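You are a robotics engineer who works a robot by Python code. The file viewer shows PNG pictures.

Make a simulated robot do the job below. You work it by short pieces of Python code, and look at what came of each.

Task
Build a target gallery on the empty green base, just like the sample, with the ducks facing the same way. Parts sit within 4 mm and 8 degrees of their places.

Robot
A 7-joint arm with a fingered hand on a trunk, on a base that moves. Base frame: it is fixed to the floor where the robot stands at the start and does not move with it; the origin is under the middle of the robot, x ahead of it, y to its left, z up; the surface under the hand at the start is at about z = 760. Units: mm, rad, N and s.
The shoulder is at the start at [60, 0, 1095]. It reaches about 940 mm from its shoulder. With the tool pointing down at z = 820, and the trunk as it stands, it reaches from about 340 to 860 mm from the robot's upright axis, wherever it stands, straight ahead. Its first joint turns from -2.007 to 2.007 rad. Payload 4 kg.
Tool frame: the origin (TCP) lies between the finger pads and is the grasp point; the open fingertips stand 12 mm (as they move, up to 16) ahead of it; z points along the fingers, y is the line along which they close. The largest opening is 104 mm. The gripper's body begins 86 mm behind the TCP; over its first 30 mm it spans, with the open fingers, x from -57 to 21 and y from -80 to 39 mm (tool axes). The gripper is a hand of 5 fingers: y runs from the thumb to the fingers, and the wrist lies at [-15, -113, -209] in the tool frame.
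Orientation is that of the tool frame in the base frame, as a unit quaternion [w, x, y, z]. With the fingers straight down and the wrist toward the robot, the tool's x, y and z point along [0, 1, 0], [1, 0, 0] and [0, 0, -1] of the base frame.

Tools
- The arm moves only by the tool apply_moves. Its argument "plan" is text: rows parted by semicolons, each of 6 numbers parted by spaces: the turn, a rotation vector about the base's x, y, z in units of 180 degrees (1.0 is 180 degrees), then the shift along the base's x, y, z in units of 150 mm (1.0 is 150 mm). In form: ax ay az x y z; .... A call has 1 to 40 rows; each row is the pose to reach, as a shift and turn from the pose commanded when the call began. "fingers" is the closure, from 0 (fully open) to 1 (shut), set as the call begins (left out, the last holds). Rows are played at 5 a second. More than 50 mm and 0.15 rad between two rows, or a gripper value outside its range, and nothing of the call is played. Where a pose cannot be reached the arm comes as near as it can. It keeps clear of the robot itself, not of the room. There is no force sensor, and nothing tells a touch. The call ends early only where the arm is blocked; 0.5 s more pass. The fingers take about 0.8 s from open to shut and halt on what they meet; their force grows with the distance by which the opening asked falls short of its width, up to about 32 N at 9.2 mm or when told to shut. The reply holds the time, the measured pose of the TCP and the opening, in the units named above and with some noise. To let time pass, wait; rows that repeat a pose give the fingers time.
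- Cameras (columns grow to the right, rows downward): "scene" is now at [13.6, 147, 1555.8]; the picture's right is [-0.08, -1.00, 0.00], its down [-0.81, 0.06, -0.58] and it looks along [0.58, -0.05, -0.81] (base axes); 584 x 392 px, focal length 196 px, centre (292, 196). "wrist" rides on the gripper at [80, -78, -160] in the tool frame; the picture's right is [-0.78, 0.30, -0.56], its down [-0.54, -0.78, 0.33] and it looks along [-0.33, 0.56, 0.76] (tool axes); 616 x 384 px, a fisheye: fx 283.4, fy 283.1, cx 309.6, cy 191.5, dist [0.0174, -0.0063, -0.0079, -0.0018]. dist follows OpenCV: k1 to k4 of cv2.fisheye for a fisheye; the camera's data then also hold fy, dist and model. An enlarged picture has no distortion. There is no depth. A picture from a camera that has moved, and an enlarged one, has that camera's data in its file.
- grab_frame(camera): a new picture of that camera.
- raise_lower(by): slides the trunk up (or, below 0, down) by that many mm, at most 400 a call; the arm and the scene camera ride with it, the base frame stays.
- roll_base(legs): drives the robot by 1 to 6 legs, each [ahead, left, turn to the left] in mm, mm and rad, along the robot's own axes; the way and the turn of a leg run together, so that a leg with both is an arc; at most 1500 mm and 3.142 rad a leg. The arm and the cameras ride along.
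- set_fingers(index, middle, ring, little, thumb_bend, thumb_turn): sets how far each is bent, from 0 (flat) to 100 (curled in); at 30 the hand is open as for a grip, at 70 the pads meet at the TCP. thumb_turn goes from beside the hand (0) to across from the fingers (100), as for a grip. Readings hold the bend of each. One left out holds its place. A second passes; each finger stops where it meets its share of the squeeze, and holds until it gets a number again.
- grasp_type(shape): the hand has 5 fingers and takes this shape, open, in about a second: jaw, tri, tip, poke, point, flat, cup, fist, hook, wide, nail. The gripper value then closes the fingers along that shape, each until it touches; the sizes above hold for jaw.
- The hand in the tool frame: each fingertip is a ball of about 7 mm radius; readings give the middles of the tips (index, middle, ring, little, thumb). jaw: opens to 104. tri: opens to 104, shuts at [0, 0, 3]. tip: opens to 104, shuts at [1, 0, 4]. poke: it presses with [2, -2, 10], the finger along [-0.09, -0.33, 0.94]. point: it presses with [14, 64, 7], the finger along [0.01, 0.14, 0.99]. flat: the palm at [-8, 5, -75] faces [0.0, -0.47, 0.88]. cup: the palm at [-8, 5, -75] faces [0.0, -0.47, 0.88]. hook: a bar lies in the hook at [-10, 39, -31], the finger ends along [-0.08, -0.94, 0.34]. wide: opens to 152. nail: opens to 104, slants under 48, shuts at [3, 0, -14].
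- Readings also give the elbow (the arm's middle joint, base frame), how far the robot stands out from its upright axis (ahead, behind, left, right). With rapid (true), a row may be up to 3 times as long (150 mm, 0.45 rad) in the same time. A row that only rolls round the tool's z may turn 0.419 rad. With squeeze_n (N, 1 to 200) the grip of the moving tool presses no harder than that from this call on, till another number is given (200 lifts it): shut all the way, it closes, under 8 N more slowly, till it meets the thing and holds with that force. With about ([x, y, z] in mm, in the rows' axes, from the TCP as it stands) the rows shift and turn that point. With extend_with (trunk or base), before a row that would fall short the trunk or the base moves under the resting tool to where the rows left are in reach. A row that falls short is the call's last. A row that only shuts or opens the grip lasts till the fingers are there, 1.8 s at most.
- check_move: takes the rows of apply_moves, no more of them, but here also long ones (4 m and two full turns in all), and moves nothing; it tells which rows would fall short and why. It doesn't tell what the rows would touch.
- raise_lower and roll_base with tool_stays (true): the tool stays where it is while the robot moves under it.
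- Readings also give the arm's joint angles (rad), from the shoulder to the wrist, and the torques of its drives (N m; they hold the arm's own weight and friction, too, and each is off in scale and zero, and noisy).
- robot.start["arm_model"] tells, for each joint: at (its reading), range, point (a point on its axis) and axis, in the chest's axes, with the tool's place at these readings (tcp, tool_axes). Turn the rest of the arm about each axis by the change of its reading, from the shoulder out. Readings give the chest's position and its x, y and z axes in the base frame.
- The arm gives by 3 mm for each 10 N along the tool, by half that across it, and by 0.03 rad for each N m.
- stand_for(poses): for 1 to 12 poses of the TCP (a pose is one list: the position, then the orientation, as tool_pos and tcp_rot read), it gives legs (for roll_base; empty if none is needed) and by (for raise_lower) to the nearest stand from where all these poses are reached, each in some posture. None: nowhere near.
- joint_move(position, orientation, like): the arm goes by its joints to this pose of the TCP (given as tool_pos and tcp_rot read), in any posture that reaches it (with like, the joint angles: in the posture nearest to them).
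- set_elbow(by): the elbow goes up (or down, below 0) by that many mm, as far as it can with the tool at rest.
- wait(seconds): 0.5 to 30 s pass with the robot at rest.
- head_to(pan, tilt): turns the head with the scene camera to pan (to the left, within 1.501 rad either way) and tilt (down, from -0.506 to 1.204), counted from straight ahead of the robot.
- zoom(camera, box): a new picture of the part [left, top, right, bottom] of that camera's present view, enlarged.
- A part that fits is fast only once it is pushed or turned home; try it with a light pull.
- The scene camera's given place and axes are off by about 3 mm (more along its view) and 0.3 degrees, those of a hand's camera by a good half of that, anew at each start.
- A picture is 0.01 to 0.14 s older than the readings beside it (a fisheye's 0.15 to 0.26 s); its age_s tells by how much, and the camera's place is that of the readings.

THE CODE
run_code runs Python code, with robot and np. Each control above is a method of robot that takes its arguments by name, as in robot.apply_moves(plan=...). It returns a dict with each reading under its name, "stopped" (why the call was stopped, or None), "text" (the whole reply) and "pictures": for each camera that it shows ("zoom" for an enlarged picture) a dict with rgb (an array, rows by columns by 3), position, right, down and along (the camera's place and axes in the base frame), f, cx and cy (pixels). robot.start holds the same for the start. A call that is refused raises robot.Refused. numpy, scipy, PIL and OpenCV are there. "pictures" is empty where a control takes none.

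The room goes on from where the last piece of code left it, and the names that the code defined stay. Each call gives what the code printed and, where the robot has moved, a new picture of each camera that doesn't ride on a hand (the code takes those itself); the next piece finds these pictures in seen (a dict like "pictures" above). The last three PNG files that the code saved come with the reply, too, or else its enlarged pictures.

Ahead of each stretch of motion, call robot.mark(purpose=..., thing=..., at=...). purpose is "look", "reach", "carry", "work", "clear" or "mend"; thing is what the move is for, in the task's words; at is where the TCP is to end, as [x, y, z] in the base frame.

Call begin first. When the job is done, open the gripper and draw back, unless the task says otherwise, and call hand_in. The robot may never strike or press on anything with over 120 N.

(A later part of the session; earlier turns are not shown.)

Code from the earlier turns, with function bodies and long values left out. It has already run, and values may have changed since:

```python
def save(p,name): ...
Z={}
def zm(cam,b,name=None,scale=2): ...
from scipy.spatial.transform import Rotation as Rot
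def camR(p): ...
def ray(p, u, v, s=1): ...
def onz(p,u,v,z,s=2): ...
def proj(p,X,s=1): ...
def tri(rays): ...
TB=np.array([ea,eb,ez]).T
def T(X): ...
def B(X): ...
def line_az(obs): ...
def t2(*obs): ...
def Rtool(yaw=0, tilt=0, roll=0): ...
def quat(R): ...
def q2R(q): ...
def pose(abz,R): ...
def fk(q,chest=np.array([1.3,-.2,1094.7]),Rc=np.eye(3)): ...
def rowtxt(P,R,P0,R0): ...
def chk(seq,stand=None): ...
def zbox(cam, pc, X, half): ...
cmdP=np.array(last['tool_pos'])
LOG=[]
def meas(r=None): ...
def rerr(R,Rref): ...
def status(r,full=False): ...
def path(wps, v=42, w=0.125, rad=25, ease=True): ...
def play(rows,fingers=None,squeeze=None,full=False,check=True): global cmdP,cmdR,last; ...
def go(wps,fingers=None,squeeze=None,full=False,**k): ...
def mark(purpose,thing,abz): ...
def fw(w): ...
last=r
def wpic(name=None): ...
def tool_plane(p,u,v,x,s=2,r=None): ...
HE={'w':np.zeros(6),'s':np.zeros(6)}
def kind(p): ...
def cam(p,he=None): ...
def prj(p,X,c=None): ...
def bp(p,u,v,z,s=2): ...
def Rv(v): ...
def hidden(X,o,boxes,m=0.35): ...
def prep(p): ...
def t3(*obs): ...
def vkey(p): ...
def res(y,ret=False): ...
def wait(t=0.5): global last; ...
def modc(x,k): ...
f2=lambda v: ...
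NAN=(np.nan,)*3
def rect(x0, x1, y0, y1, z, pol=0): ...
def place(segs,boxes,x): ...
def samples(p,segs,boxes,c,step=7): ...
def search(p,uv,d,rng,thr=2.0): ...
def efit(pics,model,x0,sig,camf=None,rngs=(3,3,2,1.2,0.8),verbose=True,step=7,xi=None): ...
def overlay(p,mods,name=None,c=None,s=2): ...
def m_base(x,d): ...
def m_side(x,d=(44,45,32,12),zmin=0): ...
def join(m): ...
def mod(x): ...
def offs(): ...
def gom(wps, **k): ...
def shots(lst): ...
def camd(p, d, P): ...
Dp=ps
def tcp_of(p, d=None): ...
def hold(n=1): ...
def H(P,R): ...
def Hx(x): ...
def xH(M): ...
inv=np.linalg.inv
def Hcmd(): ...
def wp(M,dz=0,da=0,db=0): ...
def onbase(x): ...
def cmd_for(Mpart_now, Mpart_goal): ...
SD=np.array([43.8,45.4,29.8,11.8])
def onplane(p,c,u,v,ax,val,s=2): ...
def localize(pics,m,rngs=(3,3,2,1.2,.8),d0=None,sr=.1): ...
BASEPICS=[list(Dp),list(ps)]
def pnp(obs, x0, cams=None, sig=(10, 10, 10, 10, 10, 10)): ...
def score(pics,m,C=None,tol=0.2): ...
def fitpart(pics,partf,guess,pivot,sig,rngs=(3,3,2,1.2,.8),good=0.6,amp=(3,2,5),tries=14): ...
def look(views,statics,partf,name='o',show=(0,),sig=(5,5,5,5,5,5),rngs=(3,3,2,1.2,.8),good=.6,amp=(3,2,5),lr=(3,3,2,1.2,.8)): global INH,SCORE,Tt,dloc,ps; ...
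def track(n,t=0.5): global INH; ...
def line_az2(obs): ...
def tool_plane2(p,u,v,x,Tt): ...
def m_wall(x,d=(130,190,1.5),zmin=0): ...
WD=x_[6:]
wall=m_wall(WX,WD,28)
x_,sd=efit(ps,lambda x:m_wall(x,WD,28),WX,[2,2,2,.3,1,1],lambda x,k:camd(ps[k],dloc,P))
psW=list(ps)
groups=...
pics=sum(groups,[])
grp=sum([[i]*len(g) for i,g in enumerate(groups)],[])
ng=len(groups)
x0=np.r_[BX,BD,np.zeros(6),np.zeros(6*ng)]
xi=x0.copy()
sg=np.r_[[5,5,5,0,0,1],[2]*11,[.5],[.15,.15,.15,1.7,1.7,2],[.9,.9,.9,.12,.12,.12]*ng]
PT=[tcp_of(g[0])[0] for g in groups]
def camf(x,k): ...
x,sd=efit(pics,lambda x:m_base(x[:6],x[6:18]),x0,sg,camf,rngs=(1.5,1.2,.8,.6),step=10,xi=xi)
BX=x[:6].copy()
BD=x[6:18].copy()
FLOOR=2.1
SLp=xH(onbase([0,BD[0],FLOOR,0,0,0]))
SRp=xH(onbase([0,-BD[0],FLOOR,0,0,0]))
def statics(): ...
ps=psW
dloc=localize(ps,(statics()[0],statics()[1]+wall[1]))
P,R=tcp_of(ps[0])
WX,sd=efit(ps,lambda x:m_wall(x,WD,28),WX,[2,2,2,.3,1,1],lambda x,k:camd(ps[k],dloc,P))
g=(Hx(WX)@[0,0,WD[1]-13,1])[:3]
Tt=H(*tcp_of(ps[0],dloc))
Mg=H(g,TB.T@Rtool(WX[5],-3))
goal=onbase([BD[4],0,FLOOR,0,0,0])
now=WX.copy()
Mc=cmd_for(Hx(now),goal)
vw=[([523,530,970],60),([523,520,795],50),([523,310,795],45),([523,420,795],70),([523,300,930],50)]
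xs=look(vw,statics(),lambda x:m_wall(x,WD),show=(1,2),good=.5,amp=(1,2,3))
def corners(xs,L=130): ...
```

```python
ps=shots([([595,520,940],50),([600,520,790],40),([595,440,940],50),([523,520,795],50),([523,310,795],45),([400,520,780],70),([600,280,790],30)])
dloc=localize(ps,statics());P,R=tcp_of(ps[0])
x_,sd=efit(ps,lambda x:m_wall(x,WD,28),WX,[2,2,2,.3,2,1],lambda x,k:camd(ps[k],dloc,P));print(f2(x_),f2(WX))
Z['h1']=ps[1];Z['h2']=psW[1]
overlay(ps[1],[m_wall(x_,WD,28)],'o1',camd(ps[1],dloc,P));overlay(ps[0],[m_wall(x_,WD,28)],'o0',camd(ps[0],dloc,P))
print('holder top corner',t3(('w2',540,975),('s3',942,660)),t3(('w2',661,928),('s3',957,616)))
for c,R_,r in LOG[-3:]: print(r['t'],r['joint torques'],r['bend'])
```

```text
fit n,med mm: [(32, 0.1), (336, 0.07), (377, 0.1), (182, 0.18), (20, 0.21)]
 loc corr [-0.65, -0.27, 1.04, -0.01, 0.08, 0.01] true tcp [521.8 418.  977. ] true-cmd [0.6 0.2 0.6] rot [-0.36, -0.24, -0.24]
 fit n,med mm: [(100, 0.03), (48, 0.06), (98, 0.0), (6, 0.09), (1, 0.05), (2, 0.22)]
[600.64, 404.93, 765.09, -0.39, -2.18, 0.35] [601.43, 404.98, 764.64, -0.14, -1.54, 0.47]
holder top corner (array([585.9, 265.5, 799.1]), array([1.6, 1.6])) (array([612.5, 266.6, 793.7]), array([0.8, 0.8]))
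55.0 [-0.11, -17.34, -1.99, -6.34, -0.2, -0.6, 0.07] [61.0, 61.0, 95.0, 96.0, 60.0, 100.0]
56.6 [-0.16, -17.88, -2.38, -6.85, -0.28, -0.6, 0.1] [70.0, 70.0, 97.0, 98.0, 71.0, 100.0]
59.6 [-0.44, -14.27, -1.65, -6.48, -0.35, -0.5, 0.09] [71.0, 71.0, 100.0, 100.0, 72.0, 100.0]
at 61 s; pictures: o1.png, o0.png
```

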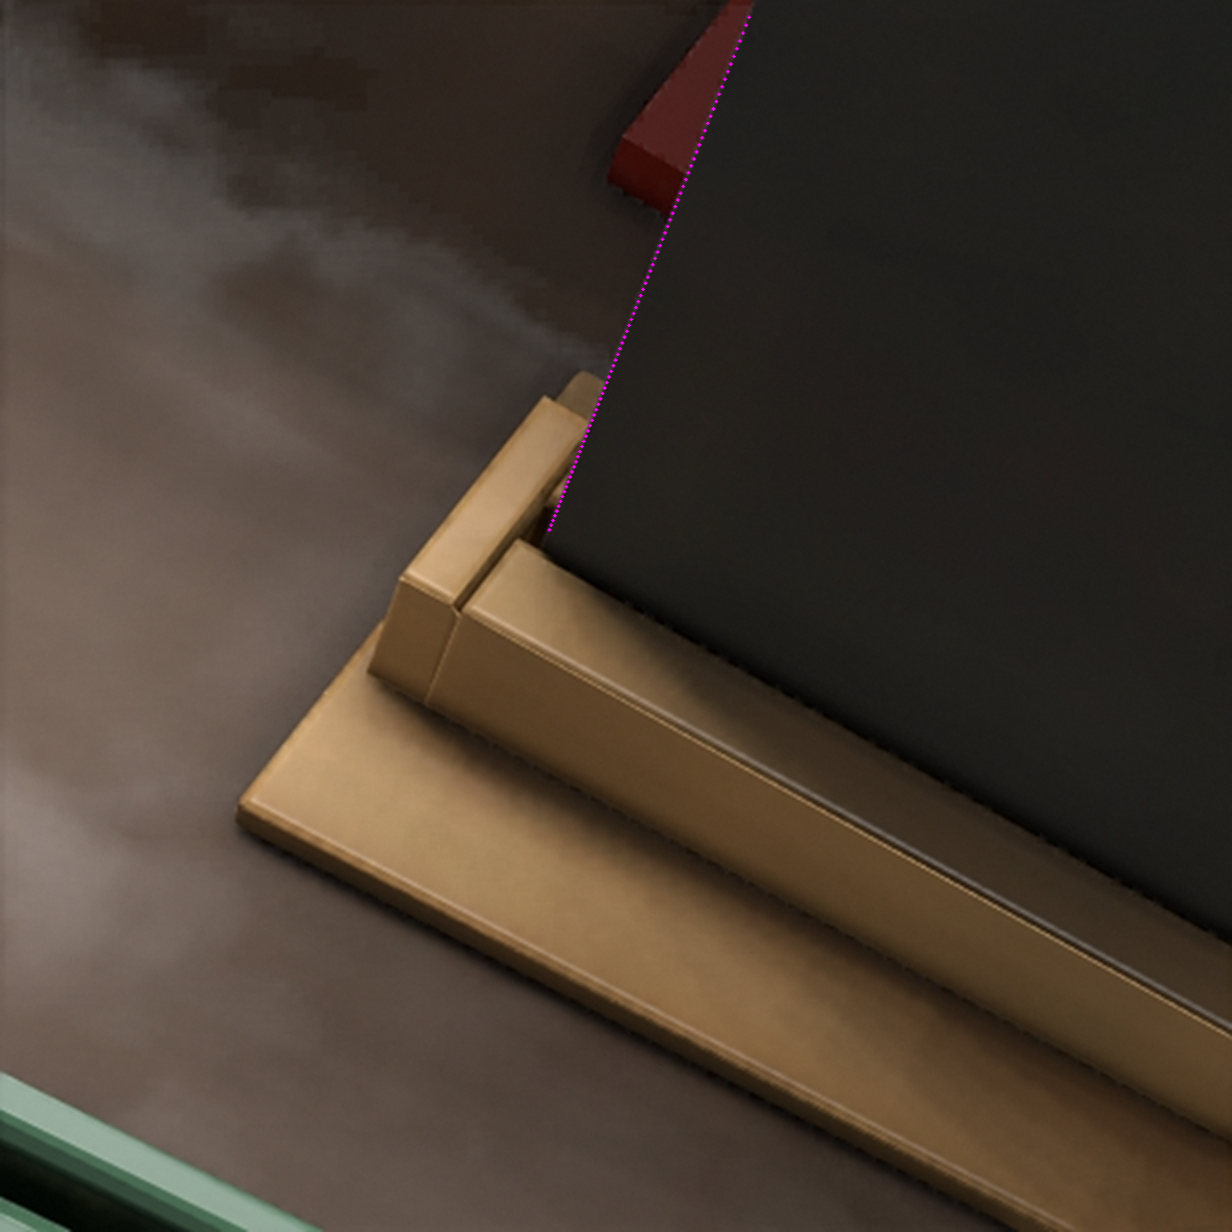

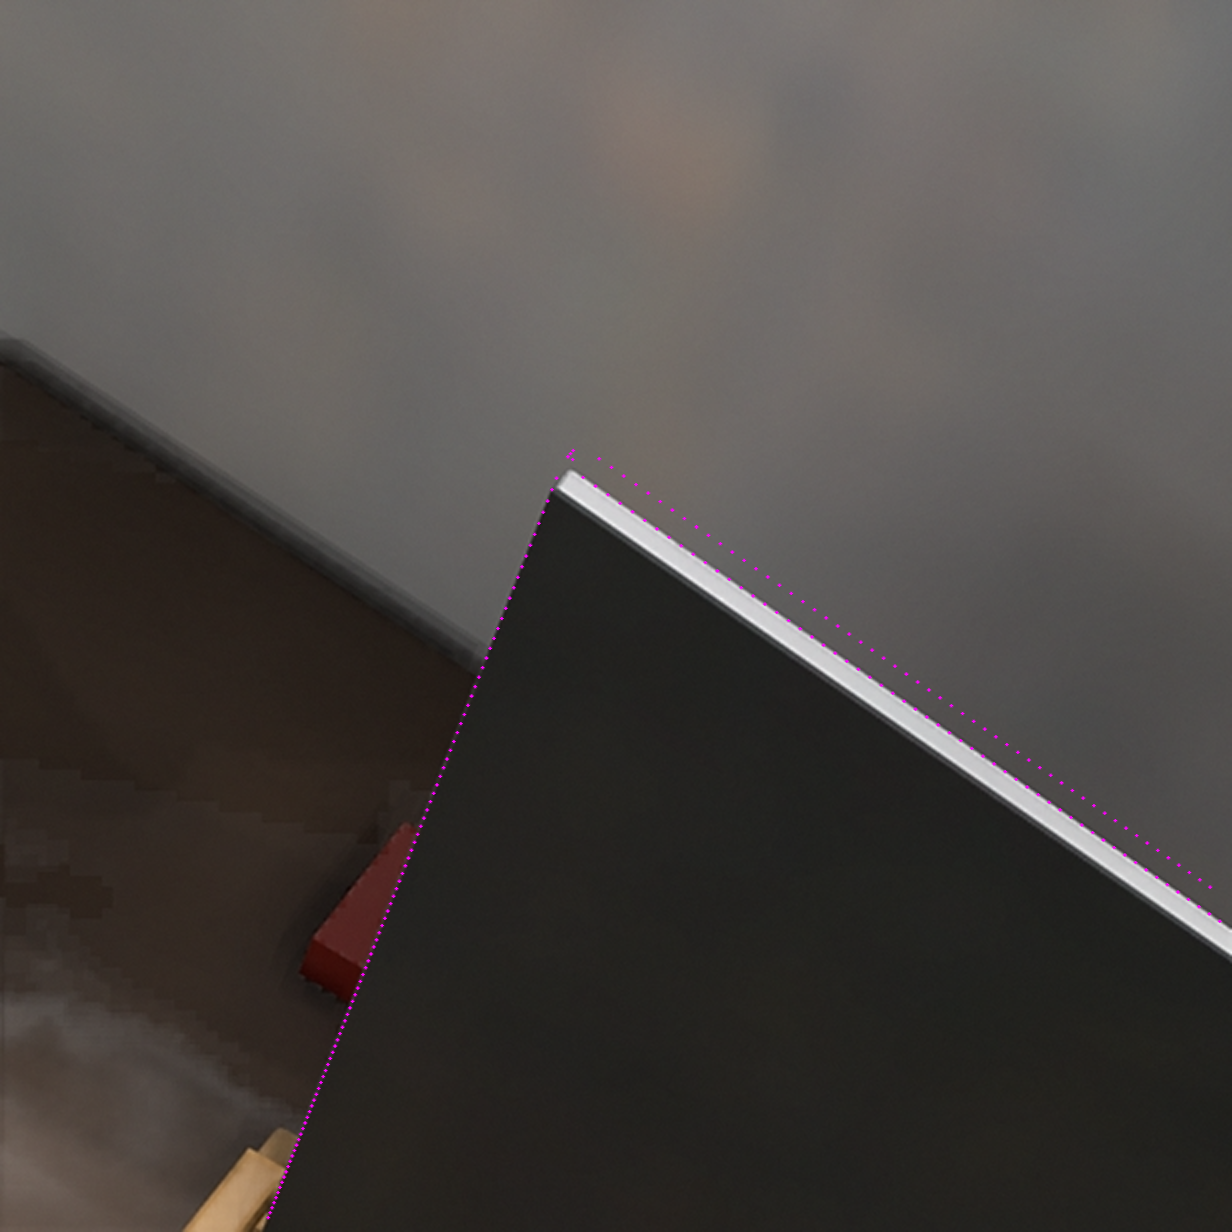

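```python
def m_wall(x,d=(130,190,1.5),zmin=0):
    w,h,t=d;S=rect(-t+.2,t-.2,-w+.3,w-.3,h,1)+[((s*t,y,zmin),(s*t,y,h),NAN) for y in (-w,w) for s in (-1,1)]
    if zmin==0: S+=rect(-t,t,-w,w,0)
    return place(S,[((-t,-w,0),(t,w,h))],x)
x_,sd=efit(ps,lambda x:m_wall(x,WD,32),WX,[1,1,.5,.1,3,.5],lambda x,k:camd(ps[k],dloc,P),rngs=(5,4,3,2,1,.8));print(f2(x_),f2(sd))
print((Hx(x_)@[0,0,WD[1],1])[:3],(Hx(WX)@[0,0,WD[1],1])[:3])
c=camd(ps[1],dloc,P)
b0=onplane(ps[1],c,370,670,2,765.5);print(b0,onplane(ps[1],c,402,578,0,b0[0]),onplane(ps[1],c,239,803,2,765))
overlay(ps[0],[m_wall(x_,WD,32)],'o0',camd(ps[0],dloc,P));WX2=x_.copy()
```

```text
fit n,med mm: [(143, 0.11), (47, 0.06), (165, 0.11), (5, 0.08), (1, 0.6), (1, 0.03)]
[601.64, 405.07, 765.02, -0.16, -3.16, 0.51] [0.32, 0.09, 0.48, 0.04, 0.15, 0.05]
[591.1 405.6 955.4] [596.3 405.4 955.3]
[587.7 542.9 765.5] [587.7 543.1 789.2] [569.5 544.6 765. ]
at 61 s; pictures: o0.png
```

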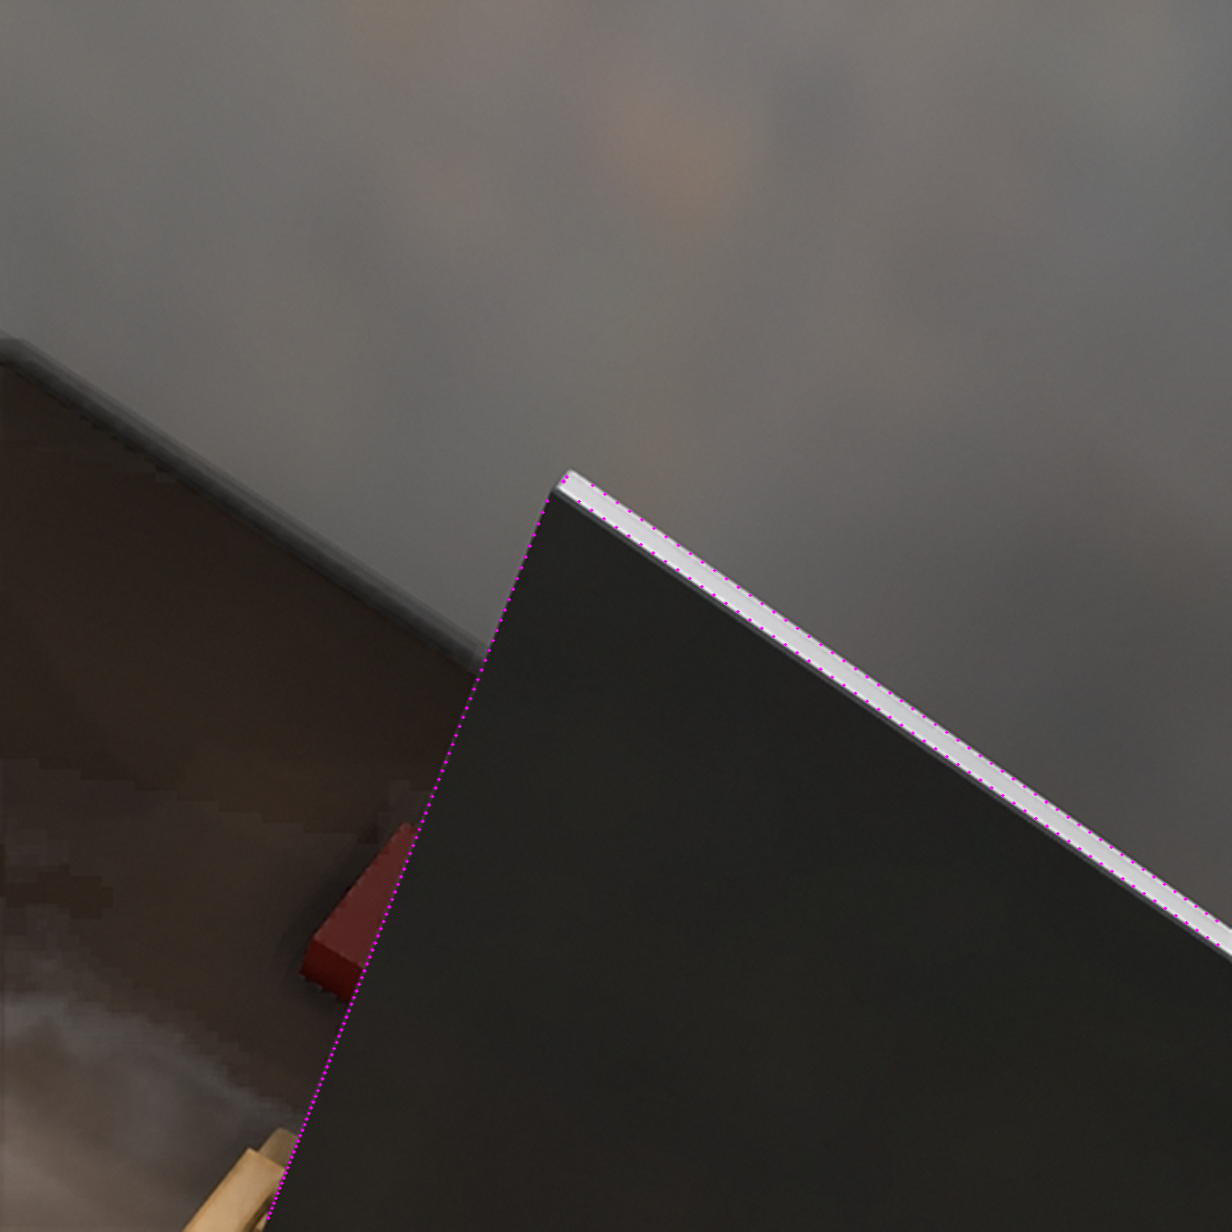

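```python
WX=WX2;Tt=H(*tcp_of(ps[0],dloc))
g=(Hx(WX)@[0,0,WD[1]-26,1])[:3]+[1,0,0];print(g)
Mg=H(g,TB.T@Rtool(WX[5],-3))
Mc=H(g-[1.5,-.5,-1.2],TB.T@Rtool(WX[5],-3))
mark('mend','back wall',g)
go([wp(Mc,47,-2),wp(Mc)],fingers=fw(22),v=20,rad=10)
play(hold(1),fingers=1,squeeze=20)
status(wait(),True)
INH=inv(Mg)@Hx(WX)
vw=[([595,520,950],60),([600,520,790],50),([595,440,950],60),([520,480,785],70),([520,330,785],60)]
xs=look(vw,statics(),lambda x:m_wall(x,WD,28),show=(),good=.5,amp=(1,2,2))
go([wp(Hcmd(),12)],v=6)
status(wait(),True)
xs=look(vw,statics(),lambda x:m_wall(x,WD,28),show=(0,),good=.5,amp=(1,2,2))
zm('wrist',zbox('wrist',wpic(),T(cmdP),50),'g1')
```

```text
[593.6 405.5 929.5]
t 62.7 pos [591.6 404.5 930.2] off [-0.5 -1.5 -0.5] rot off [0.0, 0.04, -0.18] w 22.5 stopped None
t 64.3 pos [591.4 404.6 929.9] off [-0.6 -1.4 -0.8] rot off [-0.06, -0.05, -0.27] w 0.0 stopped None
t 64.8 pos [591.6 404.1 930.1] off [-0.5 -1.9 -0.6] rot off [-0.06, -0.05, -0.27] w 0.0 stopped None
 tips [[7.4, 5.4, 3.4], [-6.5, 5.0, 4.1], [-24.4, -7.0, -62.2], [-35.7, -6.6, -67.3], [0.3, -7.5, 3.0]] bend [71.0, 70.0, 100.0, 100.0, 70.0, 100.0] 
 q [-0.501, 0.651, -0.197, 1.684, -0.665, 0.201, 0.997] tq [-0.19, -18.3, -1.26, -6.64, -0.07, -0.68, 0.06] elbow [ 217.   322.5 1372.5]
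 part score 0.93 try 0
 in-hand change [1.94, 0.24, 8.56, 1.27, -1.87, 0.95] sd [4.12, 2.13, 2.17, 0.6, 1.0, 0.35]
 fit n,med mm: [(42, 0.28), (334, 0.19), (317, 0.2)]
 loc corr [0.39, -0.26, 0.42, 0.01, -0.22, -0.19] true tcp [592.4 404.9 930. ] true-cmd [ 0.4 -1.1 -0.6] rot [-0.07, -0.31, -0.39]
 part [603.3, 404.47, 774.21, 1.02, -5.35, 1.08]
t 66.1 pos [592.8 403.9 942.2] off [ 0.8 -2.1 -0.5] rot off [-0.09, 0.11, -0.18] w 0.0 stopped None
t 66.6 pos [591.3 405.2 942.4] off [-0.7 -0.8 -0.3] rot off [-0.22, -0.08, -0.18] w 0.0 stopped None
 tips [[7.7, 5.4, 2.7], [-6.8, 5.3, 5.7], [-24.2, -4.0, -65.9], [-37.3, -6.4, -70.0], [0.7, -7.0, 3.6]] bend [71.0, 70.0, 100.0, 100.0, 70.0, 100.0] 
 q [-0.475, 0.623, -0.164, 1.679, -0.654, 0.232, 0.965] tq [-0.58, -23.66, -2.19, -10.71, -0.25, -1.35, 0.23] elbow [ 211.3  318.1 1378. ]
 part score 0.65 try 0
 in-hand change [-4.27, -1.05, -13.1, -1.18, 2.38, -0.81] sd [4.1, 2.09, 2.93, 0.66, 1.06, 0.39]
 fit n,med mm: [(56, 0.53), (329, 0.1), (360, 0.44)]
 loc corr [1.34, 2.24, -1.05, -0.1, 0.15, -0.14] true tcp [594.  405.8 941.4] true-cmd [ 1.9 -0.2 -1.2] rot [-0.28, 0.11, -0.19]
 part [599.41, 403.71, 772.44, -0.36, -2.55, 0.47]
at 67 s; pictures: scene, o0.png, g1.png
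```

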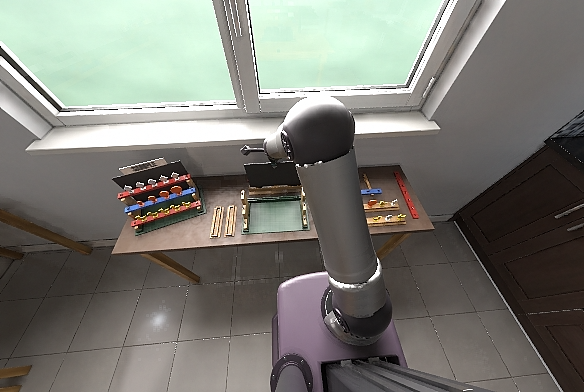

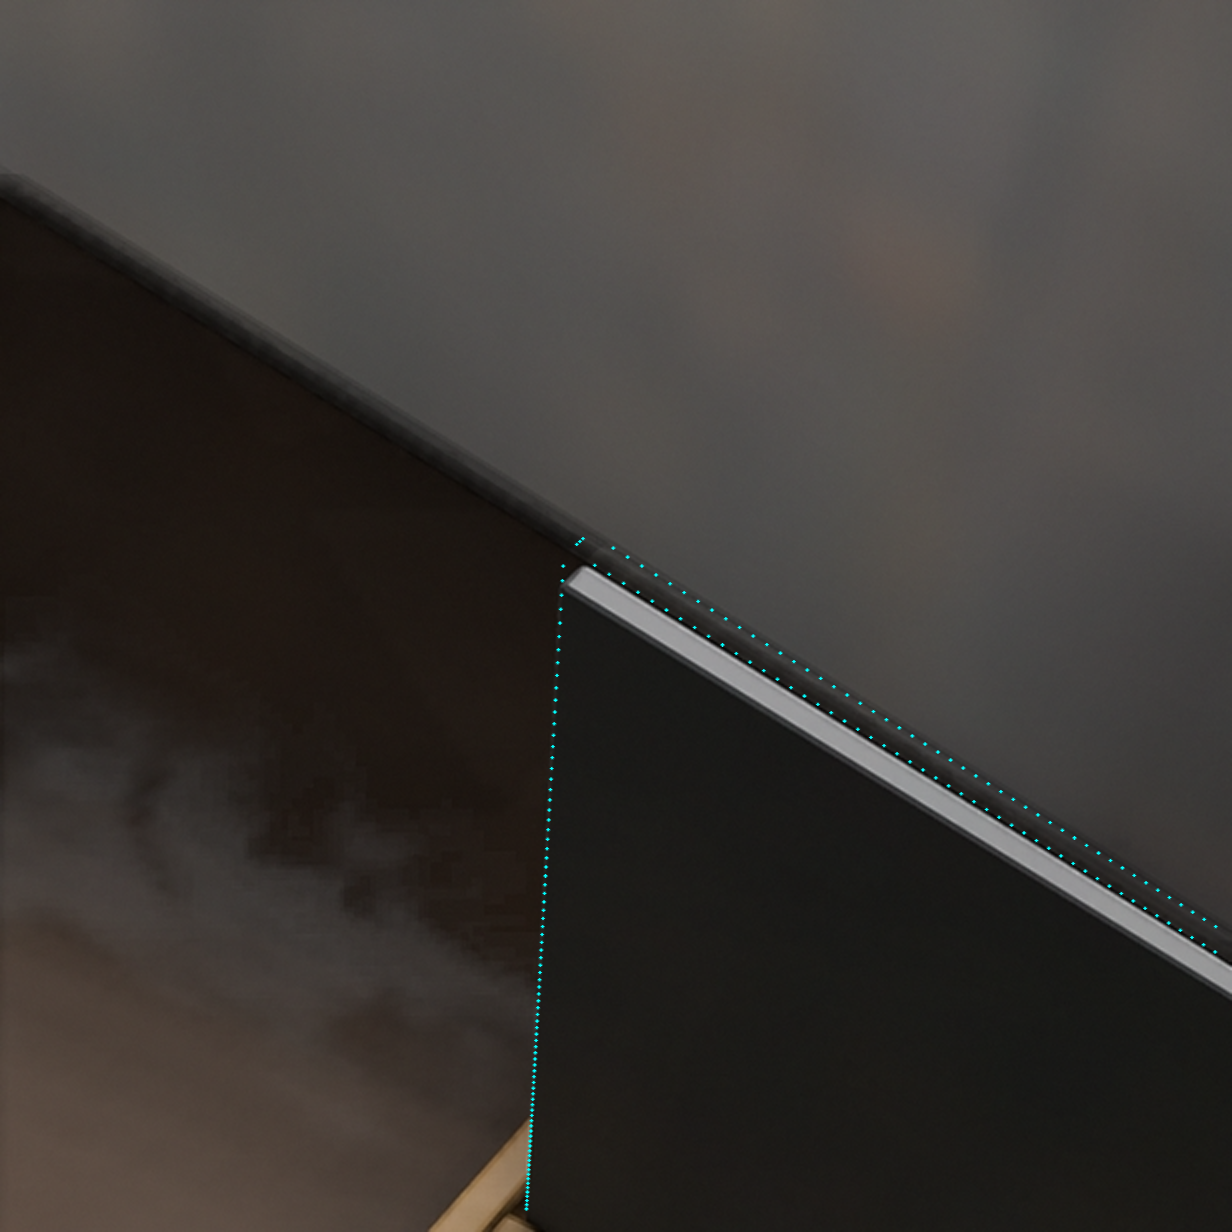

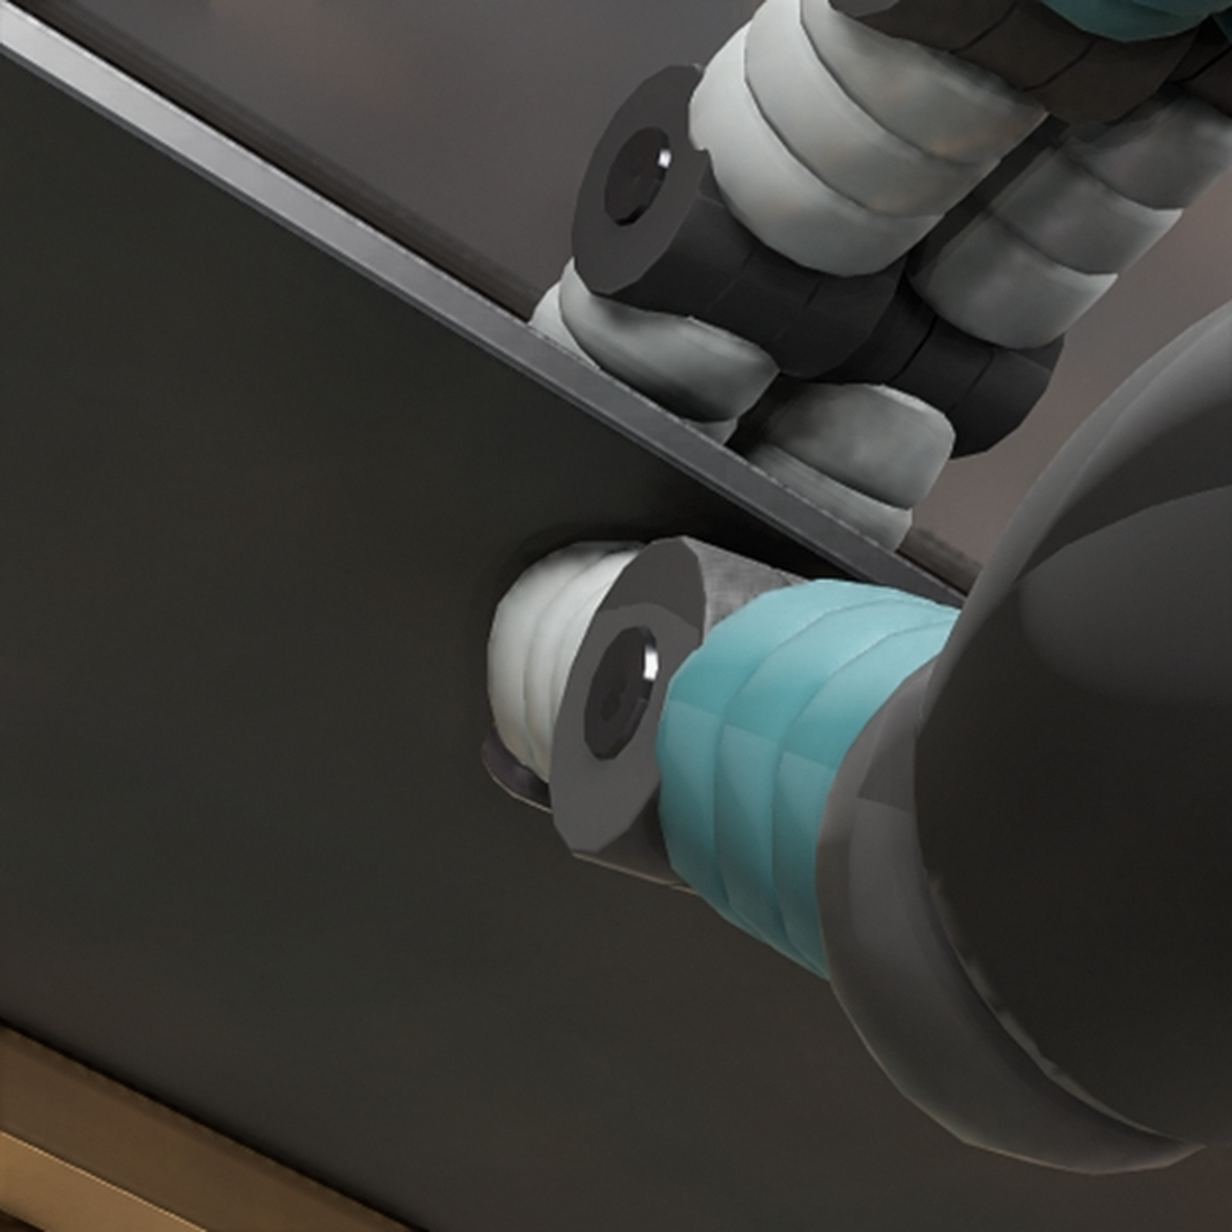

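```python
ps=shots([([595,530,950],45),([600,530,800],45),([595,450,950],50),([523,520,795],50),([523,310,795],45),([400,520,780],70),([600,280,790],30),([595,280,950],40)])
dloc=localize(ps,(statics()[0],statics()[1]+m_wall(WX,WD)[1]));P,R=tcp_of(ps[0])
for z0 in (765,771,777):
    g=WX.copy();g[2]=z0
    x_,sd=efit(ps,lambda x:m_wall(x,WD,32),g,[1,1,6,1,2,.5],lambda x,k:camd(ps[k],dloc,P),rngs=(5,4,3,2,1,.8));print(f2(x_),f2(sd),score(ps,m_wall(x_,WD,32),[camd(p,dloc,P) for p in ps]))
overlay(ps[0],[m_wall(x_,WD,32)],'o0',camd(ps[0],dloc,P));overlay(ps[7],[m_wall(x_,WD,32)],'o1',camd(ps[7],dloc,P))
zm('scene',zbox('scene',seen['scene'],[595,500,900],25),'g2')
def jac(q):
    Rc=np.array(last['chest axes']).T;c=np.array(last['chest position']);P0=fk(q,c,Rc)[0];J=[]
    for i in range(7):
        qq=np.array(q,float);qq[i]+=1e-4;J.append((fk(qq,c,Rc)[0]-P0)/1e-4/1000)
    return np.array(J)
J=jac(last['joint angles']);dt=np.array([-0.58,-23.66,-2.19,-10.71,-0.25,-1.35,0.23])-[-0.19,-18.3,-1.26,-6.64,-0.07,-0.68,0.06]
print(np.round(J[:,2],3).tolist(),T(np.linalg.lstsq(J,dt,rcond=None)[0]))
```

```text
fit n,med mm: [(33, 0.28), (412, 0.12), (521, 0.28), (232, 0.07)]
 loc corr [-0.43, 1.49, 0.55, 0.1, 0.07, -0.12] true tcp [592.2 405.  943. ] true-cmd [ 0.2 -1.   0.4] rot [-0.09, 0.04, -0.17]
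 fit n,med mm: [(95, 0.08), (58, 0.07), (138, 0.09), (4, 0.18), (42, 0.03), (89, 0.07)]
[600.64, 404.68, 767.08, -0.17, -2.88, 0.58] [0.08, 0.07, 0.19, 0.04, 0.04, 0.03] 0.696911196911197
 fit n,med mm: [(95, 0.08), (58, 0.07), (138, 0.09), (4, 0.18), (42, 0.03), (89, 0.07)]
[600.64, 404.68, 767.08, -0.17, -2.88, 0.58] [0.08, 0.07, 0.19, 0.04, 0.04, 0.03] 0.6988416988416989
 fit n,med mm: [(95, 0.08), (58, 0.07), (139, 0.09), (4, 0.18), (42, 0.03), (89, 0.07)]
[600.65, 404.69, 767.09, -0.17, -2.88, 0.58] [0.08, 0.07, 0.19, 0.04, 0.04, 0.03] 0.6988416988416989
[0.001, -0.578, -0.059, -0.382, -0.013, -0.08, 0.01] [1.1 0.3 9.1]
at 67 s; pictures: o0.png, o1.png, g2.png
```

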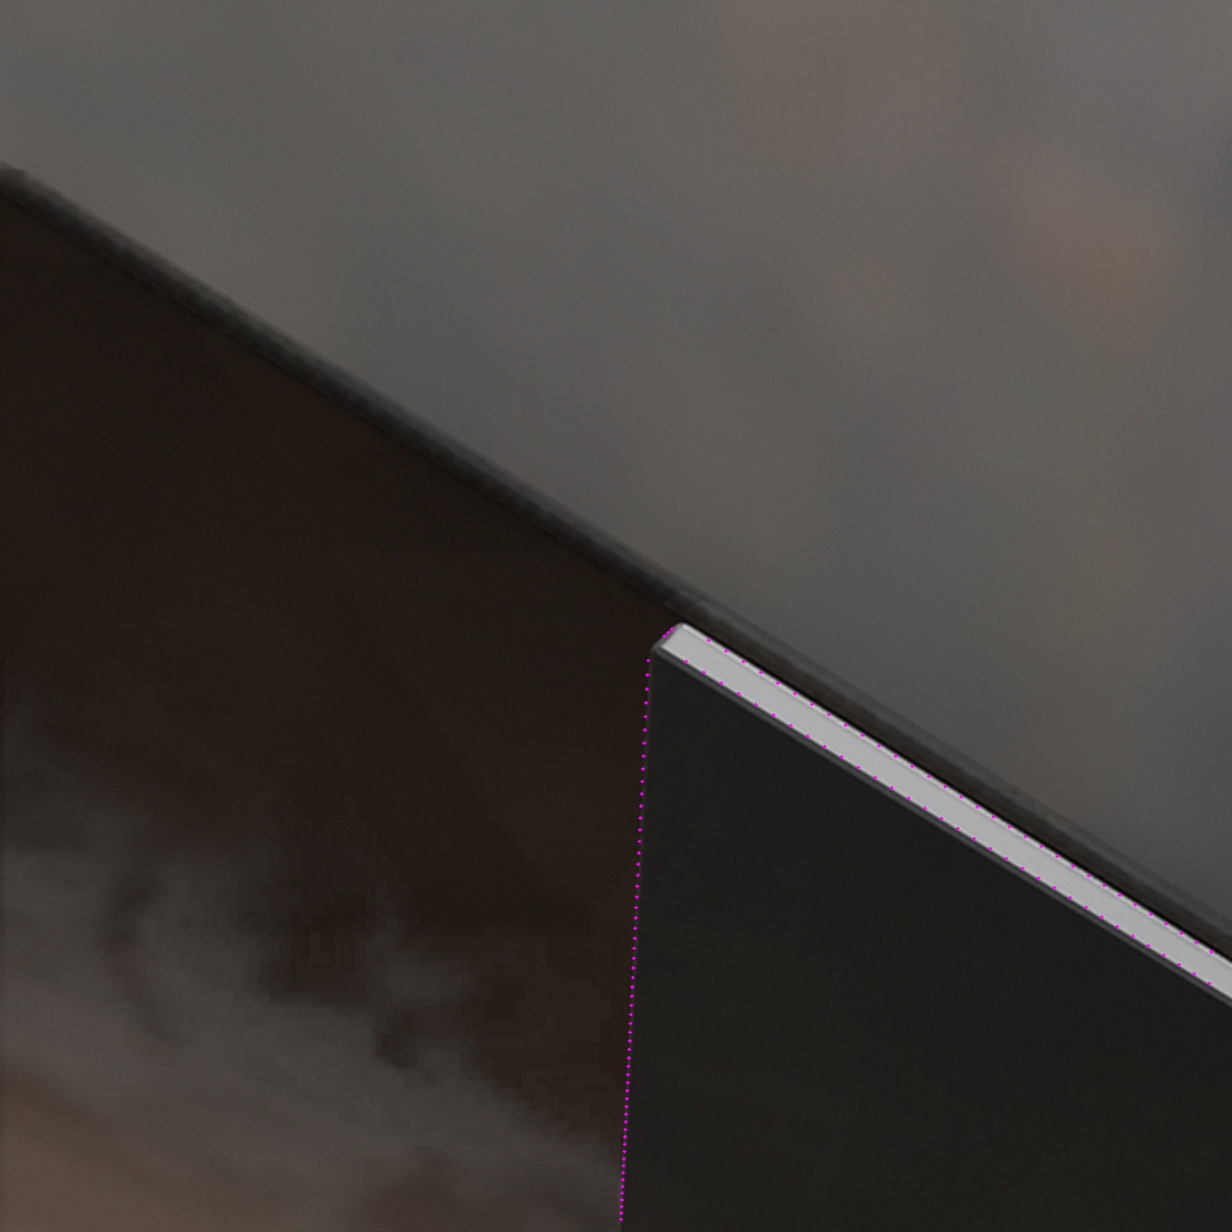

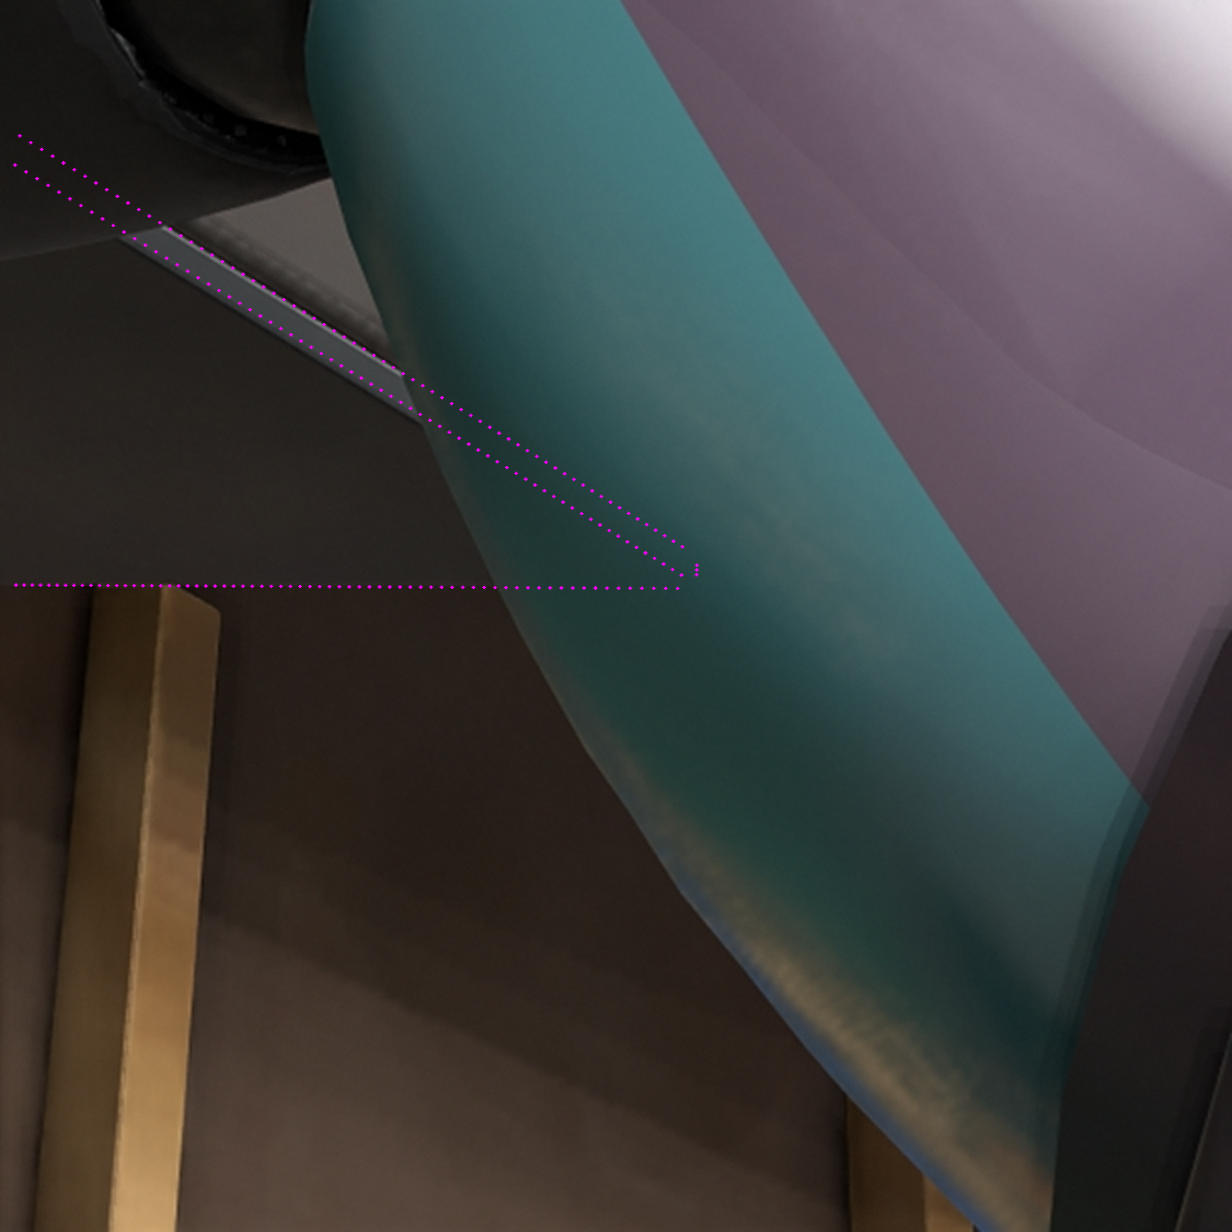

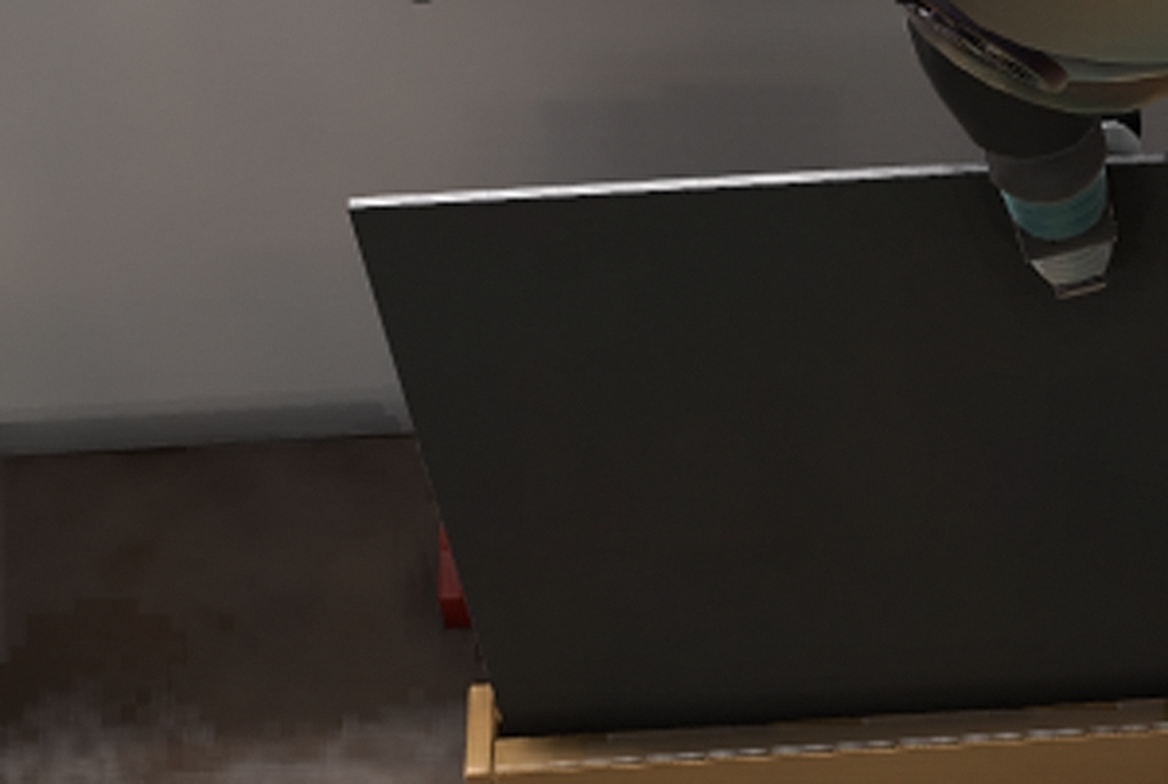

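```python
INH=inv(H(*tcp_of(ps[0],dloc)))@Hx(x_);print('in hand',f2(INH[:3,3]))
play(hold(2),fingers=1,squeeze=200,full=True)
def wallnow(zmin=32,show=False):
    global INH,ps
    P,R=meas();M=H(P,TB.T@R)@INH;top=(M@[0,0,WD[1],1])[:3]
    ps=shots([(top+[0,125,0],45),(top+[0,125,-150],45),(top+[0,45,0],50),(top+[0,-125,-165],30),(top+[0,-125,0],40)]);P,R=tcp_of(ps[0]);g=xH(H(P,R)@INH)
    best=None
    for dz in (0,-4,-8):
        x,sd=efit(ps,lambda x:m_wall(x,WD,zmin),g,[3,3,6,2,2,2],rngs=(4,3,2,1,.8),xi=g+[0,0,dz,0,0,0],verbose=False);s=score(ps,m_wall(x,WD,zmin))
        if best is None or s>best[0]: best=(s,x)
        if s>.66: break
    s,x=best;INH=inv(H(P,R))@Hx(x);print(' wall',f2(x),'score %.2f'%s,'top above tcp',round(float((Hx(x)@[0,0,WD[1],1])[2]-P[2]),1))
    if show: overlay(ps[0],[m_wall(x,WD,zmin)],'o0')
    return x
status(wait(),True);wallnow()
go([wp(Hcmd(),7,.6)],v=4,full=True)
status(wait(),True);wallnow()
status(wait(1),True);wallnow(show=True)
```

```text
in hand [-0.1, -0.67, 176.14]
t 68.3 pos [591.4 405.  943.5] off [-0.7 -1.   0.8] rot off [-0.03, -0.21, -0.27] w 0.0 stopped None
 tips [[9.8, 4.4, 3.1], [-8.6, 5.0, 4.1], [-24.2, -4.0, -65.9], [-37.3, -6.4, -70.0], [0.5, -7.0, 2.9]] bend [71.0, 70.0, 100.0, 100.0, 70.0, 100.0] 
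 q [-0.48, 0.623, -0.169, 1.681, -0.654, 0.23, 0.97] tq [1.34, -22.35, -2.47, -9.41, -0.28, -0.87, 0.07] elbow [ 208.9  318.7 1377.8]
t 68.8 pos [591.5 404.7 942.6] off [-0.6 -1.3 -0.1] rot off [-0.06, -0.05, -0.27] w 0.0 stopped None
 tips [[11.0, 3.5, 2.8], [-10.0, 4.0, 4.1], [-24.2, -4.0, -65.9], [-37.3, -6.4, -70.0], [0.9, -7.3, 3.0]] bend [71.0, 71.0, 100.0, 100.0, 70.0, 100.0] 
 q [-0.478, 0.621, -0.168, 1.682, -0.654, 0.23, 0.969] tq [-0.52, -21.42, -2.37, -9.55, -0.27, -0.92, 0.14] elbow [ 208.9  318.7 1377.8]
 wall [601.6, 404.31, 766.54, -0.0, -3.14, 0.33] score 0.67 top above tcp 13.4
t 69.9 pos [592.6 407.5 950. ] off [-0.   1.5  0.3] rot off [-0.06, -0.05, -0.27] w 0.0 stopped None
 tips [[11.0, 3.5, 2.8], [-10.0, 4.0, 4.1], [-24.2, -4.0, -65.9], [-37.3, -6.4, -70.0], [0.9, -7.3, 3.0]] bend [71.0, 71.0, 100.0, 100.0, 70.0, 100.0] 
 q [-0.468, 0.611, -0.152, 1.674, -0.648, 0.25, 0.955] tq [0.4, -24.58, -1.66, -11.23, -0.26, -1.28, 0.09] elbow [ 206.7  316.6 1382. ]
t 70.4 pos [592.6 407.6 950. ] off [-0.1  1.6  0.3] rot off [-0.06, -0.05, -0.27] w 0.0 stopped None
 tips [[11.0, 3.5, 2.8], [-10.0, 4.0, 4.1], [-24.2, -4.0, -65.9], [-37.3, -6.4, -70.0], [0.9, -7.3, 3.0]] bend [71.0, 70.0, 100.0, 100.0, 70.0, 100.0] 
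 q [-0.468, 0.611, -0.152, 1.674, -0.648, 0.251, 0.955] tq [-0.03, -24.19, -1.86, -10.91, -0.35, -1.39, 0.12] elbow [ 206.7  316.6 1382. ]
 wall [600.51, 405.58, 772.16, -0.03, -2.78, 0.62] score 0.75 top above tcp 14.2
t 71.4 pos [592.5 407.5 949.9] off [-0.2  1.5  0.2] rot off [0.1, -0.02, -0.27] w 0.0 stopped None
 tips [[8.8, 4.8, 3.1], [-9.4, 4.5, 3.6], [-24.2, -4.0, -65.9], [-37.3, -6.4, -70.0], [0.9, -7.3, 3.0]] bend [71.0, 70.0, 100.0, 100.0, 70.0, 100.0] 
 q [-0.466, 0.609, -0.15, 1.676, -0.648, 0.25, 0.953] tq [-0.1, -23.92, -2.18, -11.01, -0.32, -1.31, 0.18] elbow [ 206.7  316.6 1382. ]
 wall [600.67, 405.17, 771.99, -0.16, -2.78, 0.53] score 0.74 top above tcp 14.2
at 71 s; pictures: scene, o0.png
```

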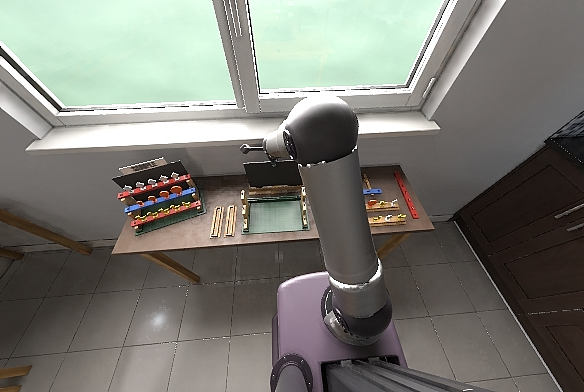

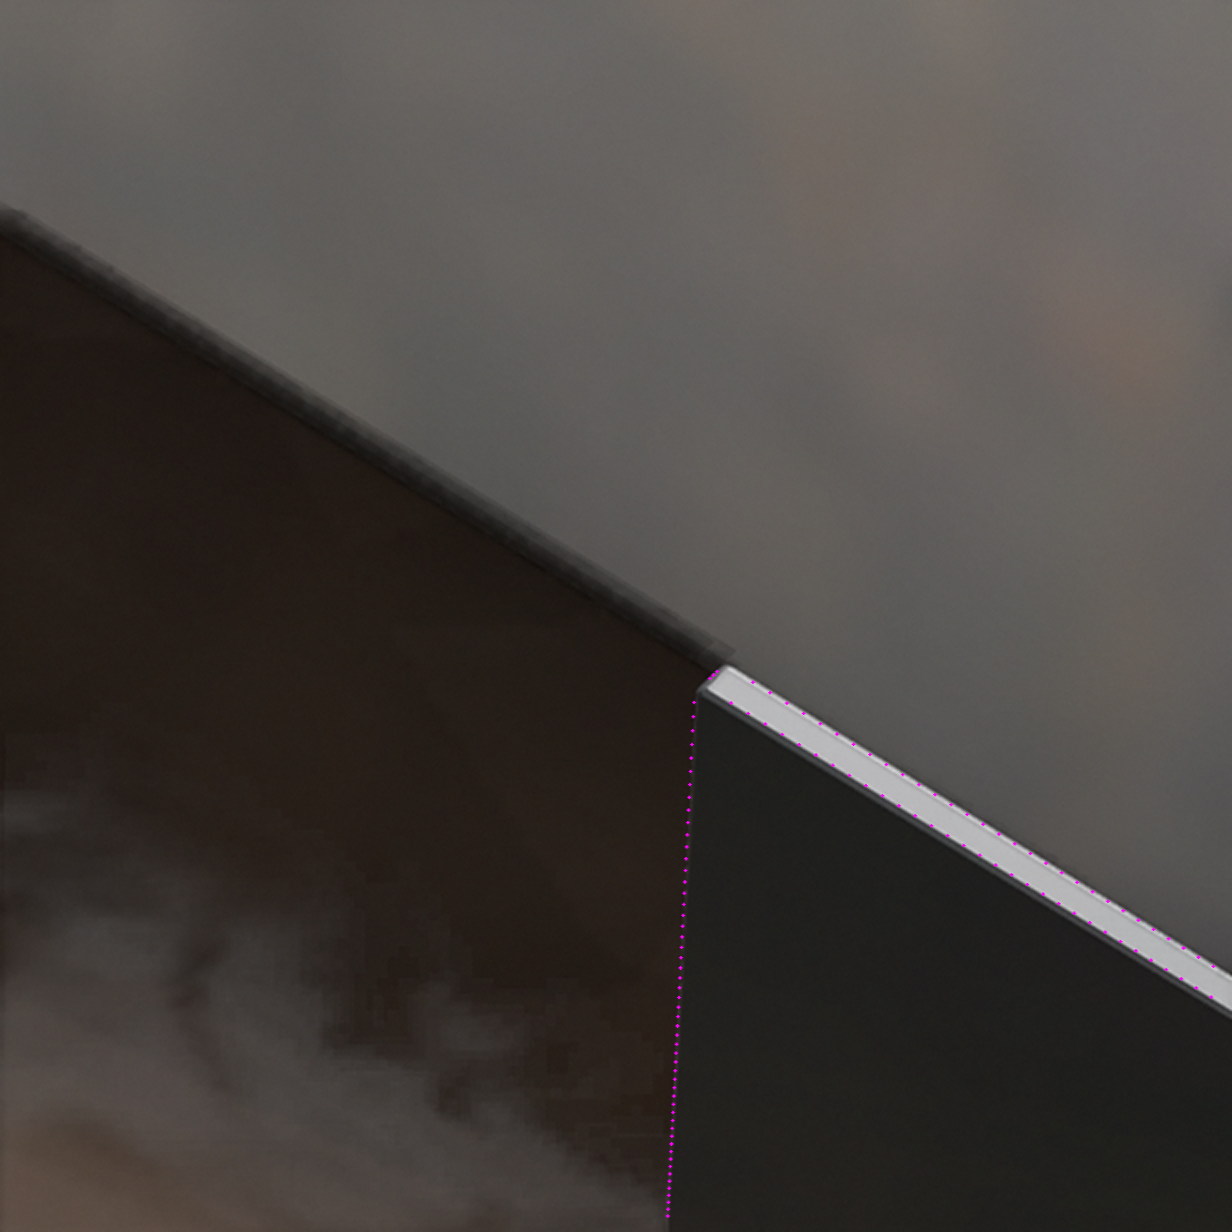

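```python
def mj(M1,n,M0=None):
    M0=Hcmd() if M0 is None else M0;out=[];rv=Rot.from_matrix(M1[:3,:3]@M0[:3,:3].T).as_rotvec()
    for i in range(1,n+1):
        t=i/n;s=t-np.sin(2*np.pi*t)/(2*np.pi)
        out.append((B(M0[:3,3]+s*(M1[:3,3]-M0[:3,3])),TB@Rot.from_rotvec(rv*s).as_matrix()@M0[:3,:3]))
    return out
def sh(M,da=0,db=0,dz=0): M=M.copy();M[:3,3]+=[da,db,dz];return M
mark('carry','back wall',[523,416,946])
play(mj(sh(Hcmd(),7.5,-.7,11),7),full=True)
status(wait(),True);xs=wallnow(zmin=15,show=True)
```

```text
t 73.5 pos [600.6 404.7 960.9] off [ 0.5 -0.6  0.2] rot off [0.0, 0.04, -0.18] w 0.0 stopped None
 tips [[8.8, 4.8, 3.1], [-9.4, 4.5, 3.6], [-24.2, -4.0, -65.9], [-37.3, -6.4, -70.0], [-0.2, -6.7, 3.4]] bend [71.0, 70.0, 100.0, 100.0, 70.0, 100.0] 
 q [-0.421, 0.6, -0.101, 1.641, -0.625, 0.29, 0.904] tq [0.58, -24.95, -1.48, -11.64, -0.3, -1.4, 0.13] elbow [ 208.2  310.6 1382. ]
t 74.0 pos [600.7 404.6 960.9] off [ 0.6 -0.7  0.2] rot off [0.0, 0.04, -0.18] w 0.0 stopped None
 tips [[8.8, 4.8, 3.1], [-9.4, 4.5, 3.6], [-24.2, -4.0, -65.9], [-37.3, -6.4, -70.0], [-0.2, -6.7, 3.4]] bend [71.0, 70.0, 100.0, 100.0, 70.0, 100.0] 
 q [-0.421, 0.6, -0.101, 1.641, -0.625, 0.29, 0.904] tq [0.18, -24.48, -1.85, -11.51, -0.42, -1.51, 0.17] elbow [ 208.2  310.6 1382. ]
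 wall [606.86, 405.65, 790.44, 1.12, -3.24, 1.25] score 0.58 top above tcp 19.9
at 74 s; pictures: scene, o0.png
```

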